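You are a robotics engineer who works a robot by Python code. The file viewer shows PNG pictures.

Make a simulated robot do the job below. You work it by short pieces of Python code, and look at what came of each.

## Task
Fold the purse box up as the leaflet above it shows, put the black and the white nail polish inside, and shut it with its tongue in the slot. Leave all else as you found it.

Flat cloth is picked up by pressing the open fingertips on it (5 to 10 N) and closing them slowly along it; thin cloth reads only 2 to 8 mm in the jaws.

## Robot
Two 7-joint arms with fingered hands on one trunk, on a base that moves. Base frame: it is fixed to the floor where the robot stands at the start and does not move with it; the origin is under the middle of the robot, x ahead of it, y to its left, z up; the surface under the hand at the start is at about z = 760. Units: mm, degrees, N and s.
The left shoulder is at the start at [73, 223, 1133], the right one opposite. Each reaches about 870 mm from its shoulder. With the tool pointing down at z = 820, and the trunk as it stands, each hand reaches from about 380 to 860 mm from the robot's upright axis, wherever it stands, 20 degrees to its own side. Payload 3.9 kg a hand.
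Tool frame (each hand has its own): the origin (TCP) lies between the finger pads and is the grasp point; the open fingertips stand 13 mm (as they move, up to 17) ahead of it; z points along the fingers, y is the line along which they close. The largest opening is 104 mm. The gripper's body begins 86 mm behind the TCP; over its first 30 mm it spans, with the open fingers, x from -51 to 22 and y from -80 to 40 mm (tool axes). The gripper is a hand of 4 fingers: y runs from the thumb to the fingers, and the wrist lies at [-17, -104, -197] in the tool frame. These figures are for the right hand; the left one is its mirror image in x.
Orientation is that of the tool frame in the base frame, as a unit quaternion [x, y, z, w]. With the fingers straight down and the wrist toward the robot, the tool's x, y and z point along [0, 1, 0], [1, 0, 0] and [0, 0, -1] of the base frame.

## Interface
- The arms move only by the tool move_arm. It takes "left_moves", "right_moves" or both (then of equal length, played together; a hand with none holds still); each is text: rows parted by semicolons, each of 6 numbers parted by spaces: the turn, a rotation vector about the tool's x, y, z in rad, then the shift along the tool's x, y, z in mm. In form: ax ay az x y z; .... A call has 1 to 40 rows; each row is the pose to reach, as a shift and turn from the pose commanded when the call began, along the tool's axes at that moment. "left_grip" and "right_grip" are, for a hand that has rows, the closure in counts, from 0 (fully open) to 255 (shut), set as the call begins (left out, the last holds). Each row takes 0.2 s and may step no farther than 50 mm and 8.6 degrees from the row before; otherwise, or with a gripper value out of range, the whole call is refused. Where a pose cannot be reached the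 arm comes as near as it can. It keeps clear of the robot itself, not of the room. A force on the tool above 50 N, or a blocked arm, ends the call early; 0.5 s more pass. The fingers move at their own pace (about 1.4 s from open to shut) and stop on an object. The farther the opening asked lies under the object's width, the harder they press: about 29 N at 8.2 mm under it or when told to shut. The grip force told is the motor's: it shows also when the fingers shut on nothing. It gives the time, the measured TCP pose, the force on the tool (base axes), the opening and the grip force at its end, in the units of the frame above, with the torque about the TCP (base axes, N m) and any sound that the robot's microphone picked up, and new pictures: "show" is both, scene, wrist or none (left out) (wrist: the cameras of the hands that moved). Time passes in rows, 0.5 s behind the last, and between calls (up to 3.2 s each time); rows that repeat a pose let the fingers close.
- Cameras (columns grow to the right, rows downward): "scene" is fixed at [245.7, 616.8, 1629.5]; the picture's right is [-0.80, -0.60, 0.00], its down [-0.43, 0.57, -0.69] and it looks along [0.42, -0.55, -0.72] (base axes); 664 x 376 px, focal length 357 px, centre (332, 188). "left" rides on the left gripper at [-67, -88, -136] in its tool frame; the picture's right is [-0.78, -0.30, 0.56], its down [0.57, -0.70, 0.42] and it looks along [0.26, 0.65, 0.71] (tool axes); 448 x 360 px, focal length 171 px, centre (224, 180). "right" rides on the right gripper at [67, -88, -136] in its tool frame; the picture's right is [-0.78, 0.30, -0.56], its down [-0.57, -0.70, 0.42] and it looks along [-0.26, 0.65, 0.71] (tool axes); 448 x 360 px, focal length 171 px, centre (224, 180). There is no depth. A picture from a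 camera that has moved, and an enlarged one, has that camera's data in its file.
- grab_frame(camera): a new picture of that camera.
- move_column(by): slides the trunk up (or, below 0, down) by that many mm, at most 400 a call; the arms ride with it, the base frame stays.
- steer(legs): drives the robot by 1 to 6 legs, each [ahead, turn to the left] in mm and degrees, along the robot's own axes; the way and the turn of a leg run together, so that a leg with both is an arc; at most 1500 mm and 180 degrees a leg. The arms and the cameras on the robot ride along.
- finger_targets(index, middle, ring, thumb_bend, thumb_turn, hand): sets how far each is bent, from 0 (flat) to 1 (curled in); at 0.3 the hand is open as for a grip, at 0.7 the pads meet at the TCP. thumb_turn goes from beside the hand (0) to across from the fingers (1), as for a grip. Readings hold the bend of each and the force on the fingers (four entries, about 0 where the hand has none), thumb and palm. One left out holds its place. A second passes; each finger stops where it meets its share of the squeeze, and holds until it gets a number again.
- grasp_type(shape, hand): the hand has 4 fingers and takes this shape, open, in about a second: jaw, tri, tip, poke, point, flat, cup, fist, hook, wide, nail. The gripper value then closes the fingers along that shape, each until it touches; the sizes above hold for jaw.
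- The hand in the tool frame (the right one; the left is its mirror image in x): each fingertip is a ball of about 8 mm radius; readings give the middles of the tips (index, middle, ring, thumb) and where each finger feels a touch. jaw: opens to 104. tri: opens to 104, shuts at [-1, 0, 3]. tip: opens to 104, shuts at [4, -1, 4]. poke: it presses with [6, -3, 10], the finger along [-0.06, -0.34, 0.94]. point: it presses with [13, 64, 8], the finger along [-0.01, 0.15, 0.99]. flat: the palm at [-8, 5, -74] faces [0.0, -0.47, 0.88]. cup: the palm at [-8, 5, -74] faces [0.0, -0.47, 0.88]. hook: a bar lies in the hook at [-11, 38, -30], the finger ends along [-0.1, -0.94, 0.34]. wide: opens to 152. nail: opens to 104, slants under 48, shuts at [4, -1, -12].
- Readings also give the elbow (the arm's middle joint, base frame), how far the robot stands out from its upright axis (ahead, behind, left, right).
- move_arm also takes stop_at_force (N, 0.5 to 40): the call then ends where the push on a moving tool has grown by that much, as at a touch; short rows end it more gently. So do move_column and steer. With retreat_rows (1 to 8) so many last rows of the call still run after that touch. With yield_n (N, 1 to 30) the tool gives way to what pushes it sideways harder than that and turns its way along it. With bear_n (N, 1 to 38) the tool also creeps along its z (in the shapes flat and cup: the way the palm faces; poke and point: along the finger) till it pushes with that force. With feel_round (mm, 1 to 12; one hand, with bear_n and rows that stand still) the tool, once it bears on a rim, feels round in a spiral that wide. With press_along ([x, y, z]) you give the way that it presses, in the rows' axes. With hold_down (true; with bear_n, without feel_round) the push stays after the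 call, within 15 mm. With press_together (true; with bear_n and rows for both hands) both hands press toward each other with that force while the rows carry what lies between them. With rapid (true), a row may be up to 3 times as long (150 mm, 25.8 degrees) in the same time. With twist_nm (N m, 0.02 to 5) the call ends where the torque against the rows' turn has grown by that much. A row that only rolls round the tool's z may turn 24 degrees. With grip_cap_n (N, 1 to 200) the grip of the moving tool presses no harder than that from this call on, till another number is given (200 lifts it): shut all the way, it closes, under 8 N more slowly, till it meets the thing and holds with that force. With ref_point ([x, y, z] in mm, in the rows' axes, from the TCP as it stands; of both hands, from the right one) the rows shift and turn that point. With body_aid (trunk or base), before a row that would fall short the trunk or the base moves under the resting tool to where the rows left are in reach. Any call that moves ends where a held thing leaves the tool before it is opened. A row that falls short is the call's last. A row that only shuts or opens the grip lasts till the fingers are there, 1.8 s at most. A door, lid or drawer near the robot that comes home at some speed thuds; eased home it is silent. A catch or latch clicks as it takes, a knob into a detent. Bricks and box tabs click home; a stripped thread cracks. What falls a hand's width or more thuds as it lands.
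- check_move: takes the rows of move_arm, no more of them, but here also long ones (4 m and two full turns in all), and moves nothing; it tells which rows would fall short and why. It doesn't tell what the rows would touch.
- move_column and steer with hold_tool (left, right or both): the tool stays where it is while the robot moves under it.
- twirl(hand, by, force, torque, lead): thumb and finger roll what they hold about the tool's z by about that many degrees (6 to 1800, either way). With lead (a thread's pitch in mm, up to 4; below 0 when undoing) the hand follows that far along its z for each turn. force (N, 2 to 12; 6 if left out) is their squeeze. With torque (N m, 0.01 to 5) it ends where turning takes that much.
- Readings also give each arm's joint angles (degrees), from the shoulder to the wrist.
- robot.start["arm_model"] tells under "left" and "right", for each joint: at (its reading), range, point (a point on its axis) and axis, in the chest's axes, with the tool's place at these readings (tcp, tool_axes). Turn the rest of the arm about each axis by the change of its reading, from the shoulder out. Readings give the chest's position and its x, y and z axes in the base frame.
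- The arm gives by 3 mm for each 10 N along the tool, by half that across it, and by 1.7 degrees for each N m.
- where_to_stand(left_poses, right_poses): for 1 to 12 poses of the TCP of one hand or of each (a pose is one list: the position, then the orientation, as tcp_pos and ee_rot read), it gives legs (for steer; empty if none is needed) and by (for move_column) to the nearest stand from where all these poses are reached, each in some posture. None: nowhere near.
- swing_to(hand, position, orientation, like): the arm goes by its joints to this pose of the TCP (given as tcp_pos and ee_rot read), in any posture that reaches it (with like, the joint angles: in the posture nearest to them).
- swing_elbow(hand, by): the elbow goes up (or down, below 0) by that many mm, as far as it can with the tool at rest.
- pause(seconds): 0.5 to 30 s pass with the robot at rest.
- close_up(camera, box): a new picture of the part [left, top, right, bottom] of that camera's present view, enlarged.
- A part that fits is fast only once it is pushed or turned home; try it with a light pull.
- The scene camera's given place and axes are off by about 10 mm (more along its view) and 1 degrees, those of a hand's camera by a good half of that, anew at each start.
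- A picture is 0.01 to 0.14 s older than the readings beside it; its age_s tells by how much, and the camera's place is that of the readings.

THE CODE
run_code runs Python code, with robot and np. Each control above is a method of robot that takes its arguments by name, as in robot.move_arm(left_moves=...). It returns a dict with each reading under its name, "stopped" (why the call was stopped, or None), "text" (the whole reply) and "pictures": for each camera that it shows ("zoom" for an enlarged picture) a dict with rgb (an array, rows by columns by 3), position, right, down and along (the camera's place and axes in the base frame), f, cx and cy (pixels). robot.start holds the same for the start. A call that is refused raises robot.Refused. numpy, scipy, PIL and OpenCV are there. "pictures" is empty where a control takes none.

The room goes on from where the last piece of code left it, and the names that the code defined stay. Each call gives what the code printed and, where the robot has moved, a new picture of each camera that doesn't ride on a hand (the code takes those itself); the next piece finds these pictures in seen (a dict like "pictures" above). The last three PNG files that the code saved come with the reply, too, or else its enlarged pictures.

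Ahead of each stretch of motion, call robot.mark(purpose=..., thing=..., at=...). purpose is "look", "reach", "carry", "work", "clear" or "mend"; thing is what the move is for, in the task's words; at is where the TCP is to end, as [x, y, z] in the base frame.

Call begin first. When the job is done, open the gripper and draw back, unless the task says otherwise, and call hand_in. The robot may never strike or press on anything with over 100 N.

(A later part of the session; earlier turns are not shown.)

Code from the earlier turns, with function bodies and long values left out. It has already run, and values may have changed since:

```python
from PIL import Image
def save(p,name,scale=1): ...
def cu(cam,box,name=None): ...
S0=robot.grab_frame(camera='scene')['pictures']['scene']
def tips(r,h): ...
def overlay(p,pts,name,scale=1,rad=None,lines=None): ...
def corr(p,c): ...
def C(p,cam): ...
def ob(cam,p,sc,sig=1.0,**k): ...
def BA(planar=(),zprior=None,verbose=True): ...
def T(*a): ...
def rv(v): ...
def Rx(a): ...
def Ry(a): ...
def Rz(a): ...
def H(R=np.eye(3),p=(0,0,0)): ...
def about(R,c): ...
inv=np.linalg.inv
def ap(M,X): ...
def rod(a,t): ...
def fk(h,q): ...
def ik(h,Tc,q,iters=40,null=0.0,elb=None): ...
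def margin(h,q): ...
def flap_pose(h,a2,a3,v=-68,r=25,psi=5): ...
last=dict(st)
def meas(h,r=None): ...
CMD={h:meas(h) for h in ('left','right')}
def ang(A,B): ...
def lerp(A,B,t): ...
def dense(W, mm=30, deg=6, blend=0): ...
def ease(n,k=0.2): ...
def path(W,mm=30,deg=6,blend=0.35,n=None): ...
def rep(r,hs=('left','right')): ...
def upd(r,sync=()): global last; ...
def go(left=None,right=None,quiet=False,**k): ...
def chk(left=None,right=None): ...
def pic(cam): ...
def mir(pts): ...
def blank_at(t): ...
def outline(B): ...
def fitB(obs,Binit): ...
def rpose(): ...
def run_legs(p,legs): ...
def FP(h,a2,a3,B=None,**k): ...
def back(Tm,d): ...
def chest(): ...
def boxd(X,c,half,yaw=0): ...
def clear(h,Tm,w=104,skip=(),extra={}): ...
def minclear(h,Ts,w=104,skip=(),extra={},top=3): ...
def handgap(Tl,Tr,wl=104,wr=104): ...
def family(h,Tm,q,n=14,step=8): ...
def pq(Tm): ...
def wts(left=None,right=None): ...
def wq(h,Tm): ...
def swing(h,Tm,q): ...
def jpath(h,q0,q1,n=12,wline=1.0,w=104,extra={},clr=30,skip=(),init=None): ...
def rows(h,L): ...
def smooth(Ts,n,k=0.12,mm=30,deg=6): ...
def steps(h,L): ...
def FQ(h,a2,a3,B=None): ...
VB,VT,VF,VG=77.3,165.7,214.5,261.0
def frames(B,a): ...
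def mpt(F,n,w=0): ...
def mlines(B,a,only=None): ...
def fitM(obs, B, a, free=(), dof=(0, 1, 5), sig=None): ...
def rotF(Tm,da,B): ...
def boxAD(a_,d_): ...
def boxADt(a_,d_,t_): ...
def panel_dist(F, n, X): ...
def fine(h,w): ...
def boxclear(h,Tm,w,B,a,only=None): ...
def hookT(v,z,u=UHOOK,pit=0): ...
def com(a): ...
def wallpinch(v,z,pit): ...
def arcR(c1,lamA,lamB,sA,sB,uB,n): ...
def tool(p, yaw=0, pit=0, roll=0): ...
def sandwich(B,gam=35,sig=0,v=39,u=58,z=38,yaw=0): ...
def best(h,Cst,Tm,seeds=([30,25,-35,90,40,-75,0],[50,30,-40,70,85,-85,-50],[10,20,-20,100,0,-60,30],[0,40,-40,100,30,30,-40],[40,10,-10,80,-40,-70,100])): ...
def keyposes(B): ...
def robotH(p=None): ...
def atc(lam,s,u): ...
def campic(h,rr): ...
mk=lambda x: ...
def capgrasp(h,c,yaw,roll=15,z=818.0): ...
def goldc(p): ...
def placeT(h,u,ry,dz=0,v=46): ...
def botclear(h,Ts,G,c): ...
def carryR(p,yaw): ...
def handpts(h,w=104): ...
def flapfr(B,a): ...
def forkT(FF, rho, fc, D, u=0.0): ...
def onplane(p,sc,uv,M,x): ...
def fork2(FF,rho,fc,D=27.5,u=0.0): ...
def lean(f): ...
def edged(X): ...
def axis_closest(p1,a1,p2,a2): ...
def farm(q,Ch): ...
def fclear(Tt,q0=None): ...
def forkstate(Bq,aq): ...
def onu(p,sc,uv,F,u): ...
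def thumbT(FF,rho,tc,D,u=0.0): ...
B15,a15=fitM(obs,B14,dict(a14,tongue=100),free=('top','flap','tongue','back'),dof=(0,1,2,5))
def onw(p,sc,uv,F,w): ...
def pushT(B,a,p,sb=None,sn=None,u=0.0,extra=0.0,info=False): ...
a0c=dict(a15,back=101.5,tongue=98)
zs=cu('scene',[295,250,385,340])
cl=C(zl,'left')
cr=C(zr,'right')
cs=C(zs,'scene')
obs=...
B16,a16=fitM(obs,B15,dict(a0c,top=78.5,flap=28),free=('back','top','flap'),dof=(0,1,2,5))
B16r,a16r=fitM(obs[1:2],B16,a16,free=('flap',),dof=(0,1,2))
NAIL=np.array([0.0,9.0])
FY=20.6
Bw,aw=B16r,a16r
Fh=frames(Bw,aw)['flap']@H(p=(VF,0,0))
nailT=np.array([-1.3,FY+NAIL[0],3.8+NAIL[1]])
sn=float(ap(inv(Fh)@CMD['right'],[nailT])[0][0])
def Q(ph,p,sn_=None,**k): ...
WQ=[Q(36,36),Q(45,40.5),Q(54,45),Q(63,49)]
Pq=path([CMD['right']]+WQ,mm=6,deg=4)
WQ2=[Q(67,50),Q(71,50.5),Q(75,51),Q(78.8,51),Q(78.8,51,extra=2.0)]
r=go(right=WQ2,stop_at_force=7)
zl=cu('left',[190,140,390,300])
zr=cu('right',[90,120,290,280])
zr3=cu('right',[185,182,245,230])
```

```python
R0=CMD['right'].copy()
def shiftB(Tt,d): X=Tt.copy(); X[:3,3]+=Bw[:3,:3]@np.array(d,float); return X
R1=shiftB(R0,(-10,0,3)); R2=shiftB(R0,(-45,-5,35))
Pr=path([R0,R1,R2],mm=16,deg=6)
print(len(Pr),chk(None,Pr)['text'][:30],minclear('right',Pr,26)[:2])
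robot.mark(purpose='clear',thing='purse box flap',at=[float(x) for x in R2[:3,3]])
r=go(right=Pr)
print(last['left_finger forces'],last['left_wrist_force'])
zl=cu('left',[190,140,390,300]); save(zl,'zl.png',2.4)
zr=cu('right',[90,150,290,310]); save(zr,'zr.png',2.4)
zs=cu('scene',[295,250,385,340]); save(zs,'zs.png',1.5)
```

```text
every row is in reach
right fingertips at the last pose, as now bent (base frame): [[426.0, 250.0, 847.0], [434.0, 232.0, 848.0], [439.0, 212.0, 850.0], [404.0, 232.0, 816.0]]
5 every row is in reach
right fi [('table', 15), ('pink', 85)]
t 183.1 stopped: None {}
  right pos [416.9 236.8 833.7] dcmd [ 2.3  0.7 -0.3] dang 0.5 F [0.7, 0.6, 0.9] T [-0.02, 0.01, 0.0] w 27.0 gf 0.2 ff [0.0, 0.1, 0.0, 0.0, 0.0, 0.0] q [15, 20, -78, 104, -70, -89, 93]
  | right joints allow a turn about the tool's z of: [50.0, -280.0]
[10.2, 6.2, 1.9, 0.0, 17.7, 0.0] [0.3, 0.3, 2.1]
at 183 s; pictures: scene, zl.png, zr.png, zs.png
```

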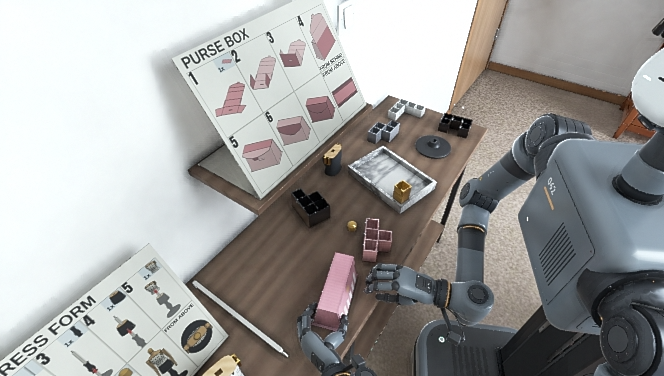

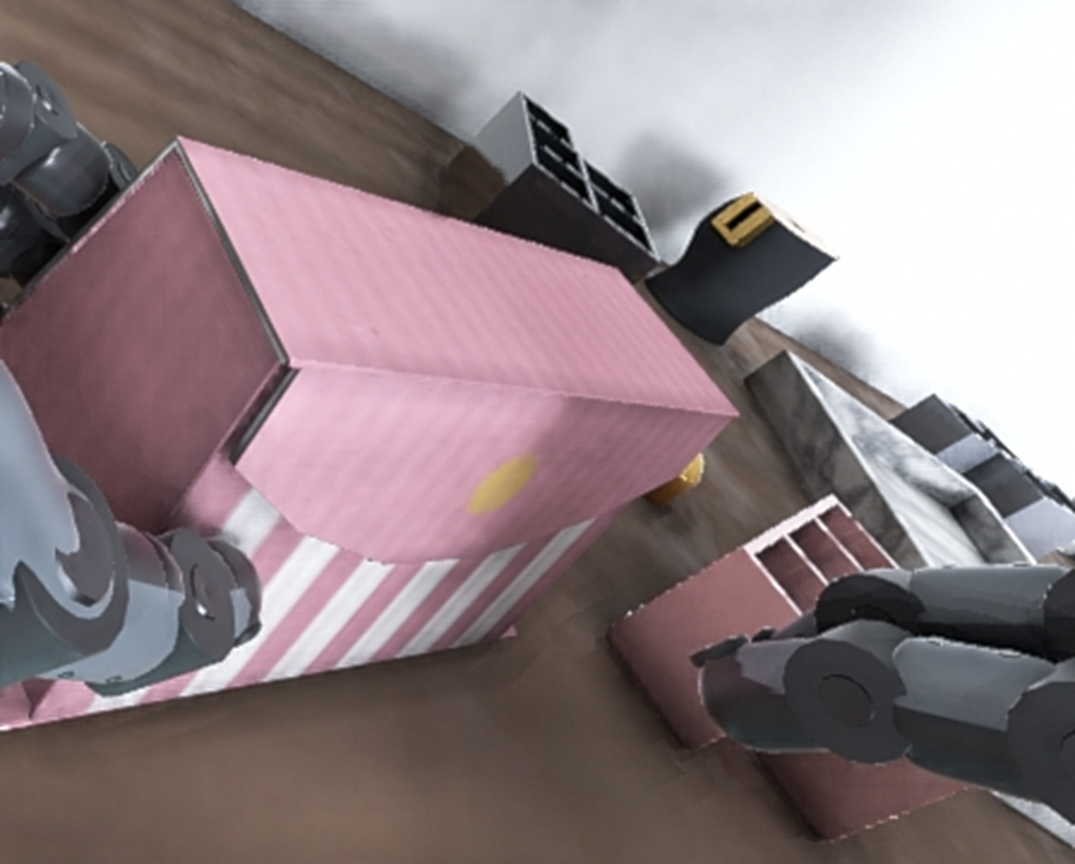

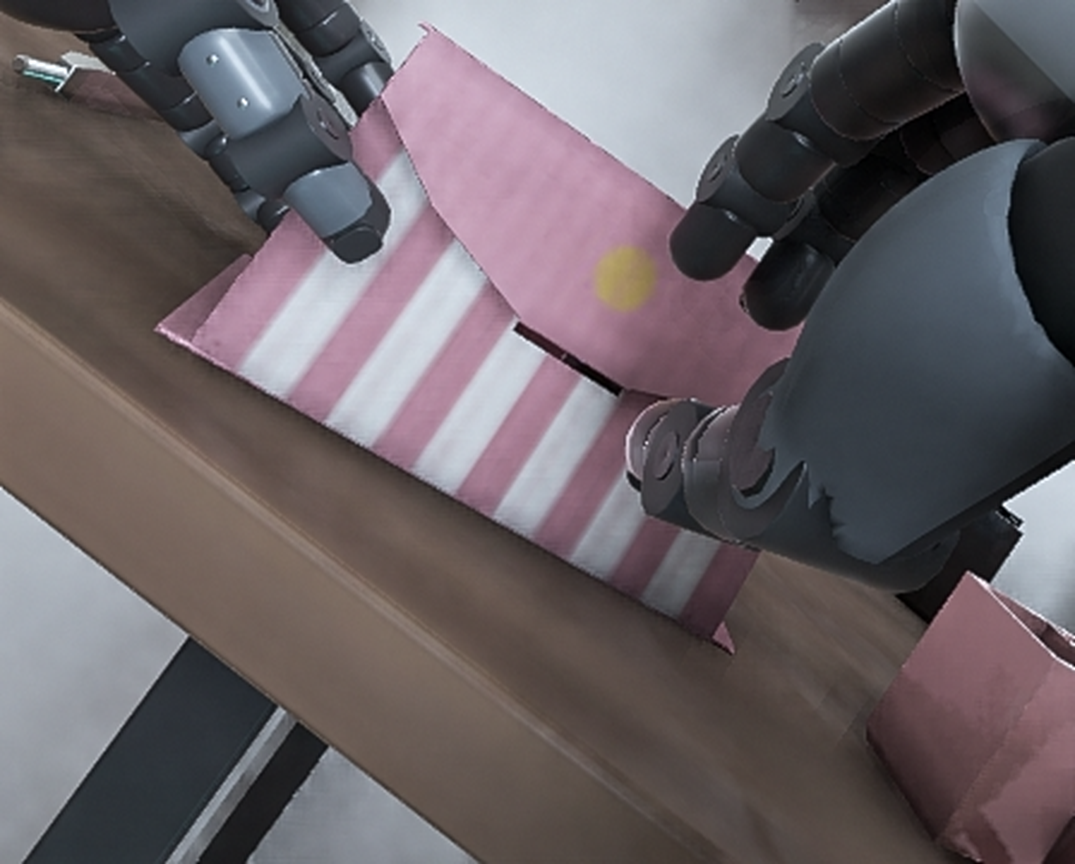

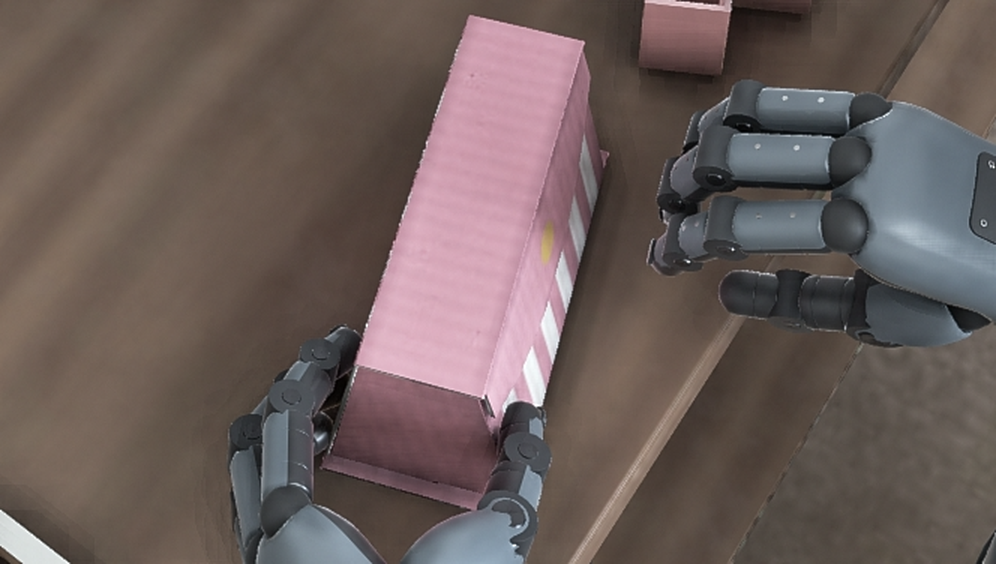

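```python
L0=CMD['left'].copy(); R0=CMD['right'].copy()
L1=shiftB(L0,(0,6,45)); L2=shiftB(L0,(-3,10,100)); L3=shiftB(L0,(-45,20,150))
PL=path([L0,L1,L2,L3],mm=30,deg=6)
R3=shiftB(R0,(-25,-70,95))
PR=path([R0,R3],mm=30,deg=6,n=len(PL)+2)
PL=[L0,L0]+PL
aF=dict(aw,flap=77)
for Kl,Kr in zip(PL,PR):
    print(np.round(Kl[:3,3]),minclear('left',[Kl],100)[:3],min(boxclear('left',Kl,100,Bw,aF).values()),'|',minclear('right',[Kr],104)[:1],round(handgap(Kl,Kr,104,104)))
print(chk(PL,PR)['text'][:120])
```

```text
[477. 335. 805.] [('table', 2), ('rod', 36), ('stand', 55)] 6.1 | [('table', 38)] 81
[477. 335. 805.] [('table', 2), ('rod', 36), ('stand', 55)] 6.1 | [('table', 45)] 91
[476. 336. 816.] [('table', 13), ('rod', 43), ('stand', 54)] 8.1 | [('table', 56)] 102
[475. 340. 843.] [('table', 41), ('stand', 52), ('rod', 63)] 13.1 | [('table', 67)] 102
[473. 342. 873.] [('stand', 59), ('table', 70), ('rod', 87)] 17.4 | [('table', 79)] 103
[468. 343. 901.] [('stand', 73), ('table', 99), ('rod', 112)] 22.2 | [('table', 91)] 107
[452. 341. 926.] [('stand', 90), ('table', 123), ('rod', 137)] 36.1 | [('table', 104)] 117
[435. 338. 947.] [('stand', 109), ('table', 144), ('rod', 159)] 56.6 | [('pink', 107)] 127
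[428. 337. 955.] [('stand', 118), ('table', 152), ('torso', 168)] 65.1 | [('pink', 108)] 130
every row is in reach
left fingertips at the last pose, as now bent (base frame): [[463.0, 345.0, 963.0], [465.0, 353.0, 943.0], [464.0, 365.0, 924.0], [395.0, 325.0, 954.0]]
right fingertips at the last pose, as now bent (base frame): [[430.0, 176.0, 943.0], [437.0, 157.0, 943.0], [441.0, 138.0, 945.0], [407.0, 157.0, 911.0]]
every row is in reach
left fingertips at the last pose, as now bent (base frame): [[463.0, 345.0, 963.0], [465.0, 353.0,
at 183 s; pictures: scene
```

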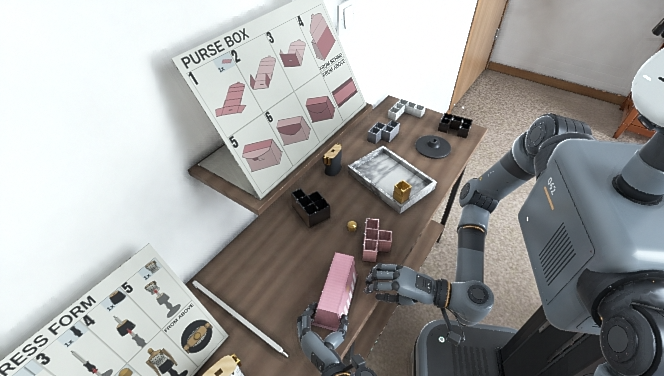

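```python
PL=[L0]+PL
PR=path([R0,R3],mm=30,deg=6,n=len(PL))
robot.mark(purpose='clear',thing='purse box, shut',at=[float(x) for x in L3[:3,3]])
r=go(left=PL,right=PR,left_grip=75,right_grip=0)
print([l for l in r['text'].split('\n') if not l.startswith(('left_','right_'))])
pl=pic('left'); pr=pic('right'); save(pl,'l.png',2); save(pr,'r.png',2)
zs=cu('scene',[295,245,385,335]); save(zs,'zs.png',1.5)
```

```text
t 186.2 stopped: None {}
  left pos [428.7 343.2 954.2] dcmd [ 1.1  6.  -0.8] dang 0.3 F [-0.9, -0.1, -0.2] T [-0.03, -0.02, 0.02] w 109.0 gf 0.0 ff [0.0, 0.0, 0.0, 0.1, 0.1, 0.0] q [2, 61, -9, 126, 104, -36, 35]
  right pos [417.6 160.6 927.4] dcmd [ 0.6 -1.2 -1.6] dang 0.2 F [-0.6, 0.4, -0.3] T [-0.03, -0.04, -0.01] w 103.1 gf 0.1 ff [0.0, 0.0, 0.0, 0.1, 0.0, 0.1] q [11, 31, -76, 129, -71, -93, 80]
  | left joints allow a turn about the tool's z of: [190.0, -170.0] | right joints allow a turn about the tool's z of: [70.0, -40.0]
['time_s: 186.2', "left joints allow a turn about the tool's z of: [190.0, -170.0]", "right joints allow a turn about the tool's z of: [70.0, -40.0]", 'trunk travel left (down, up): [-585.0, 355.0]', 'robot x, y, heading: [53.5, -8.9, 29.9]', 'stands out: [583.0, 240.0, 554.0, 411.0]', 'chest position: [54.3, -8.0, 1132.5]', 'chest axes: [[0.8676, 0.4973, 0.0], [-0.4973, 0.8676, -0.0001], [0.0, 0.0001, 1.0]]']
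at 186 s; pictures: scene, l.png, r.png, zs.png
```

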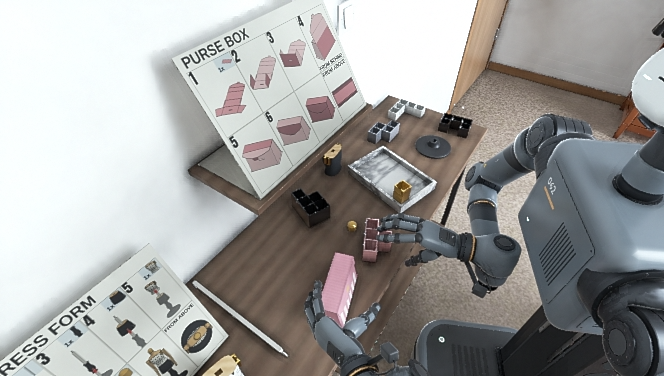

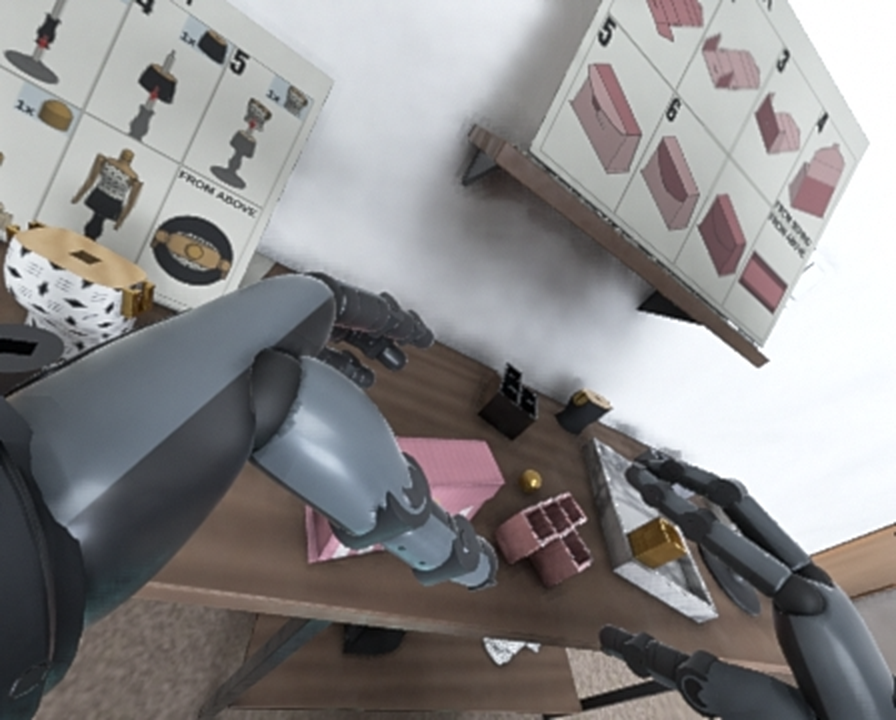

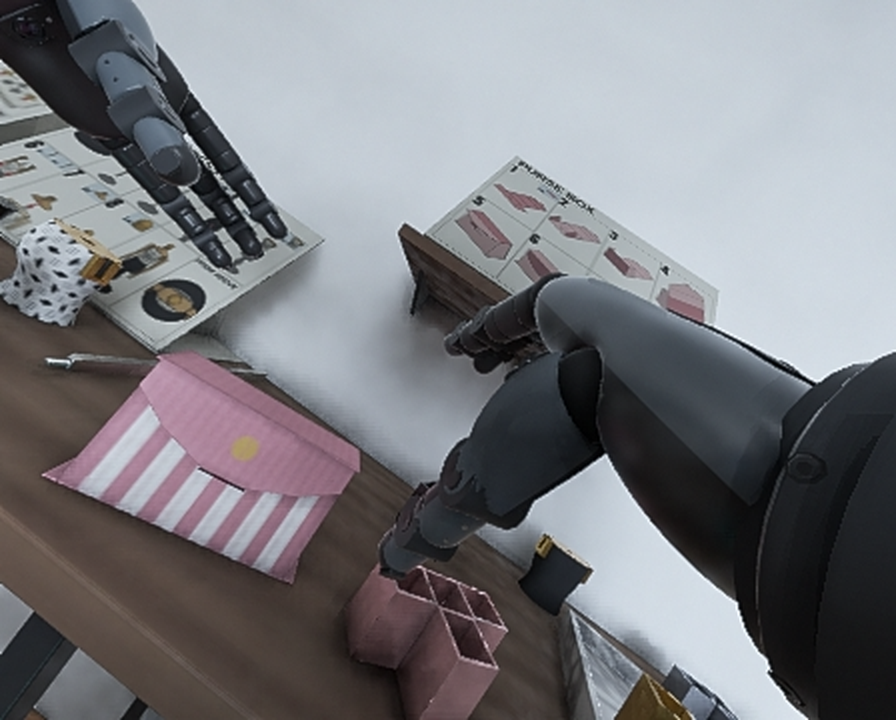

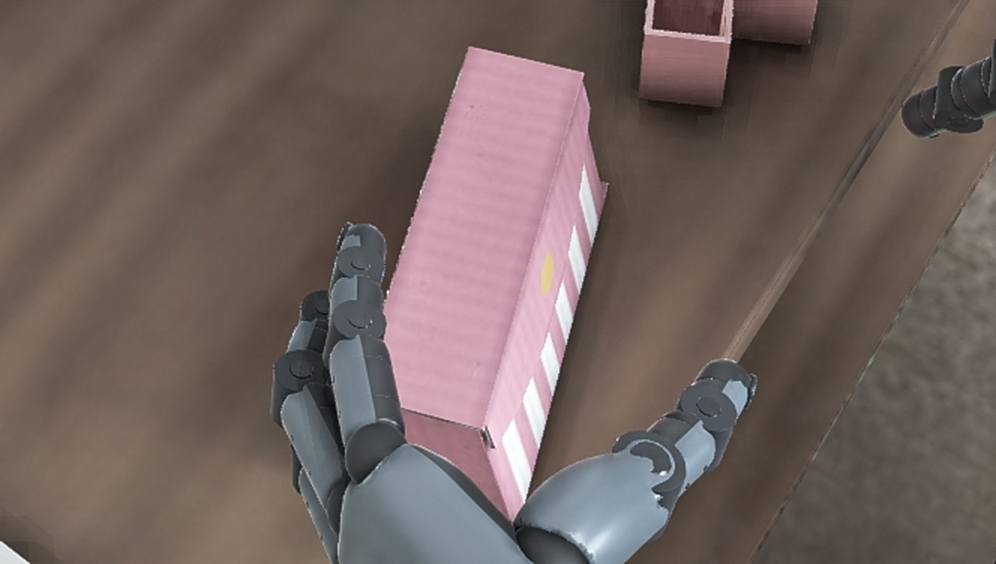

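```python
z1=cu('right',[10,165,200,300])
r=robot.pause(seconds=3); upd(r); print('heard' in r['text'])
z2=cu('right',[10,165,200,300]); save(z2,'zr.png',2.4)
ps=pic('scene')
s0=S0['rgb'] if isinstance(S0,dict) else S0
a_=np.asarray(s0).astype('uint8'); b_=np.asarray(ps['rgb']).astype('uint8')
im=np.vstack([a_[70:376,150:520],b_[70:376,150:520]])
Image.fromarray(im).resize((im.shape[1]*2+200,int(im.shape[0]*(im.shape[1]*2+200)/im.shape[1])),Image.LANCZOS).save('cmp.png')
obs=[(C(z2,'right'),2.4,{})]
overlay(C(z2,'right'),[],'ov.png',2.4,lines=mlines(Bw,dict(aw,flap=77.5),only=['base','front','top','flap']))
```

```text
False
at 189 s; pictures: scene, zr.png, cmp.png, ov.png
```

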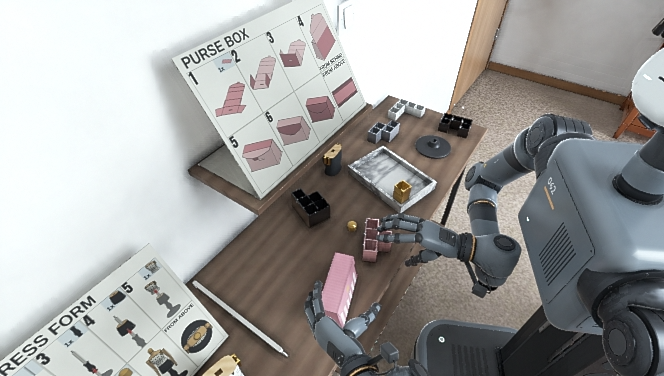

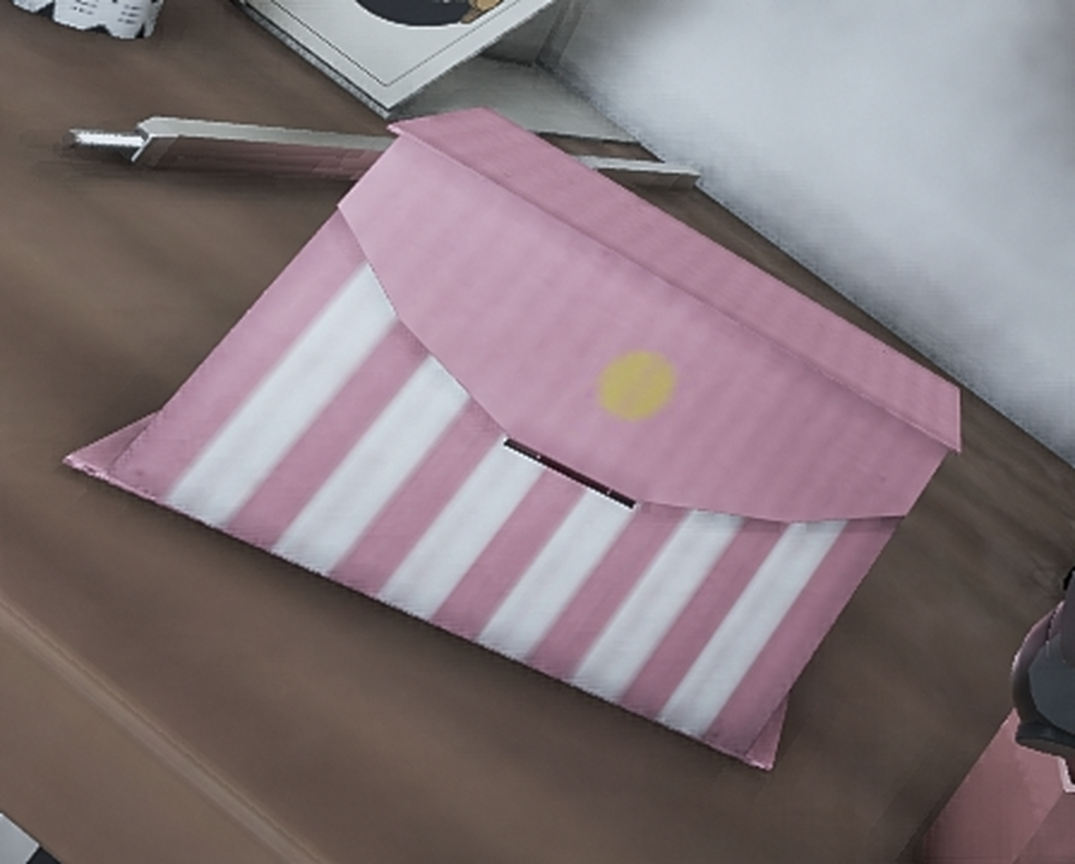

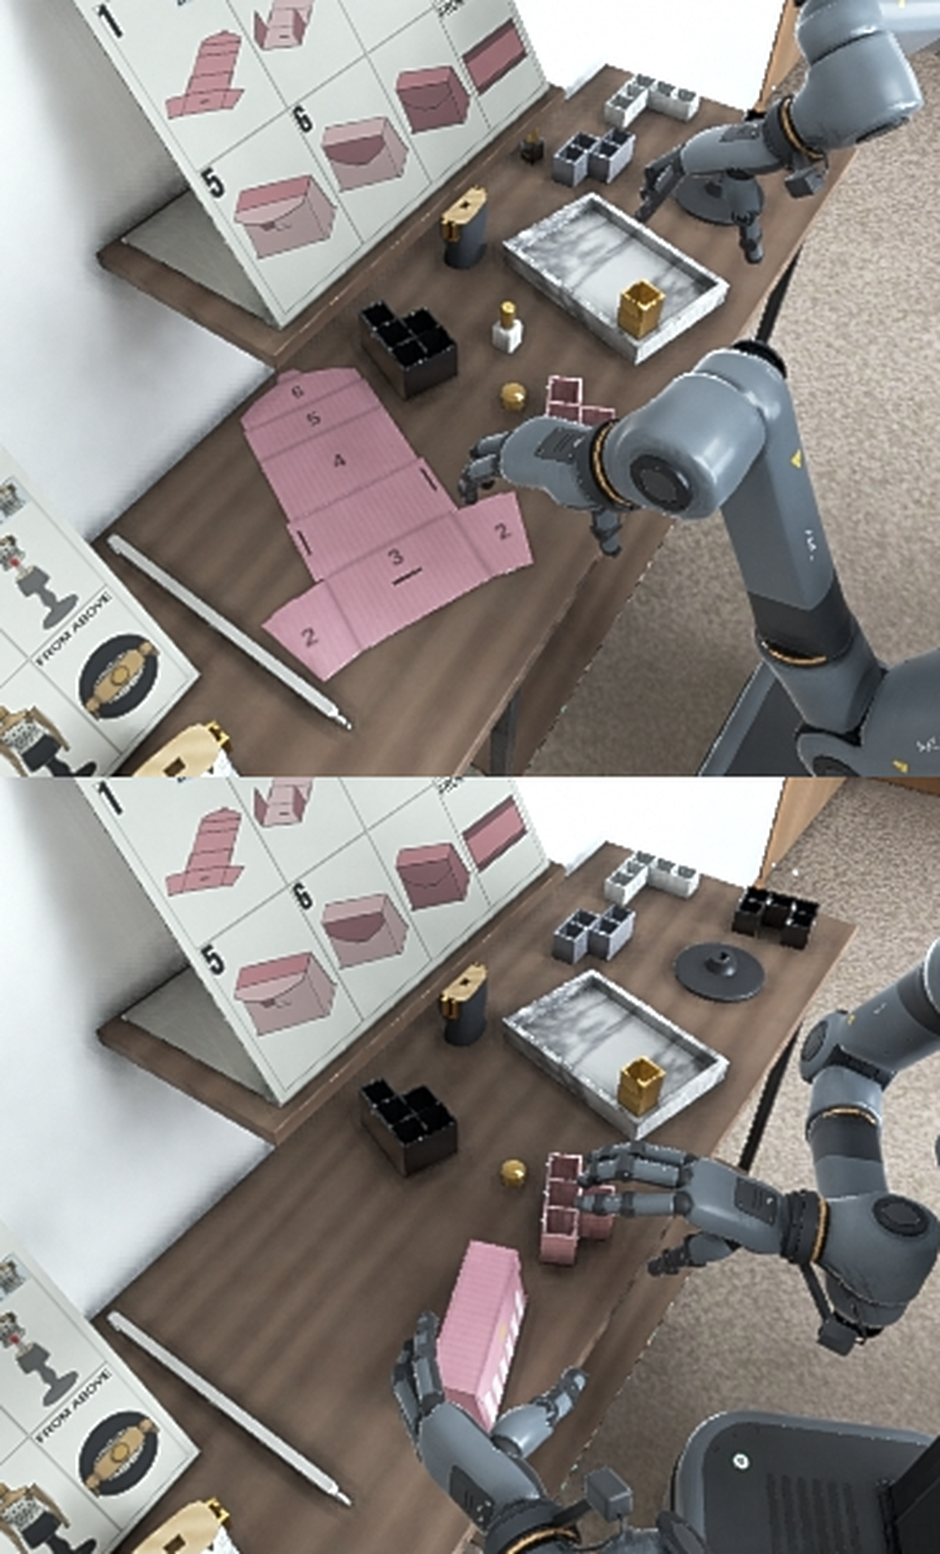

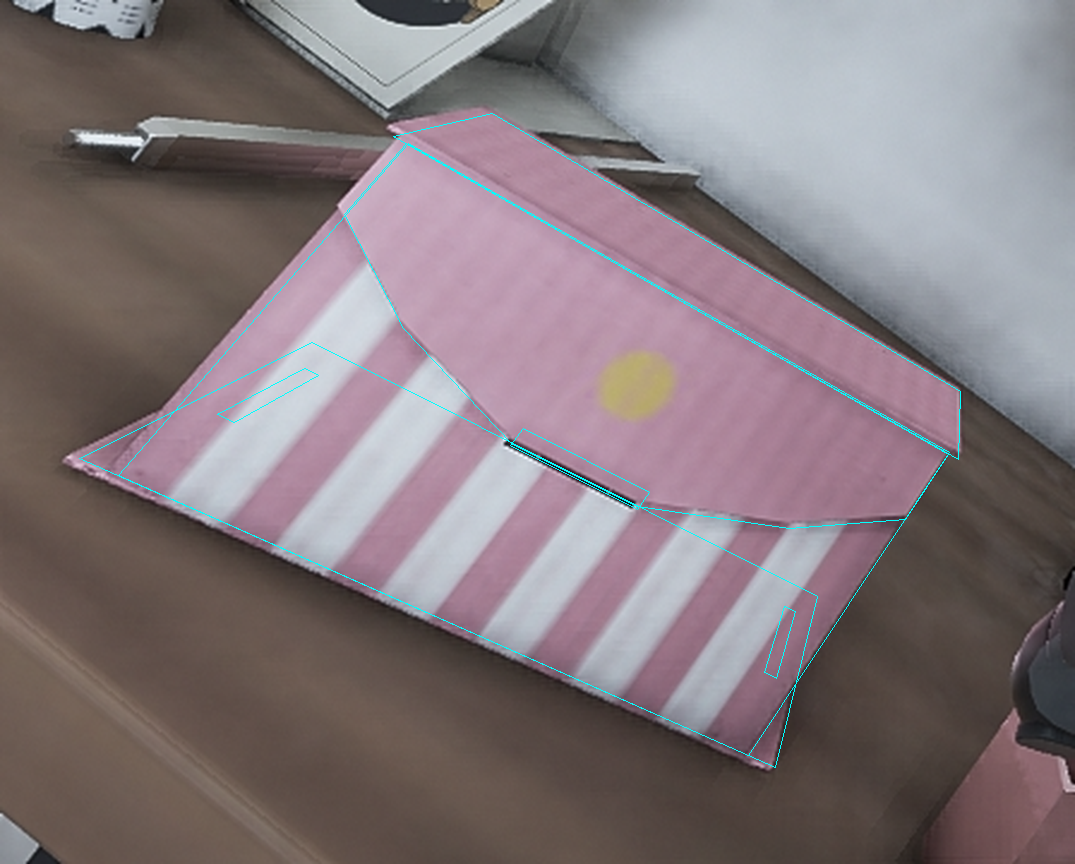

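Request:
hand_in()

```text
Handed in.
```

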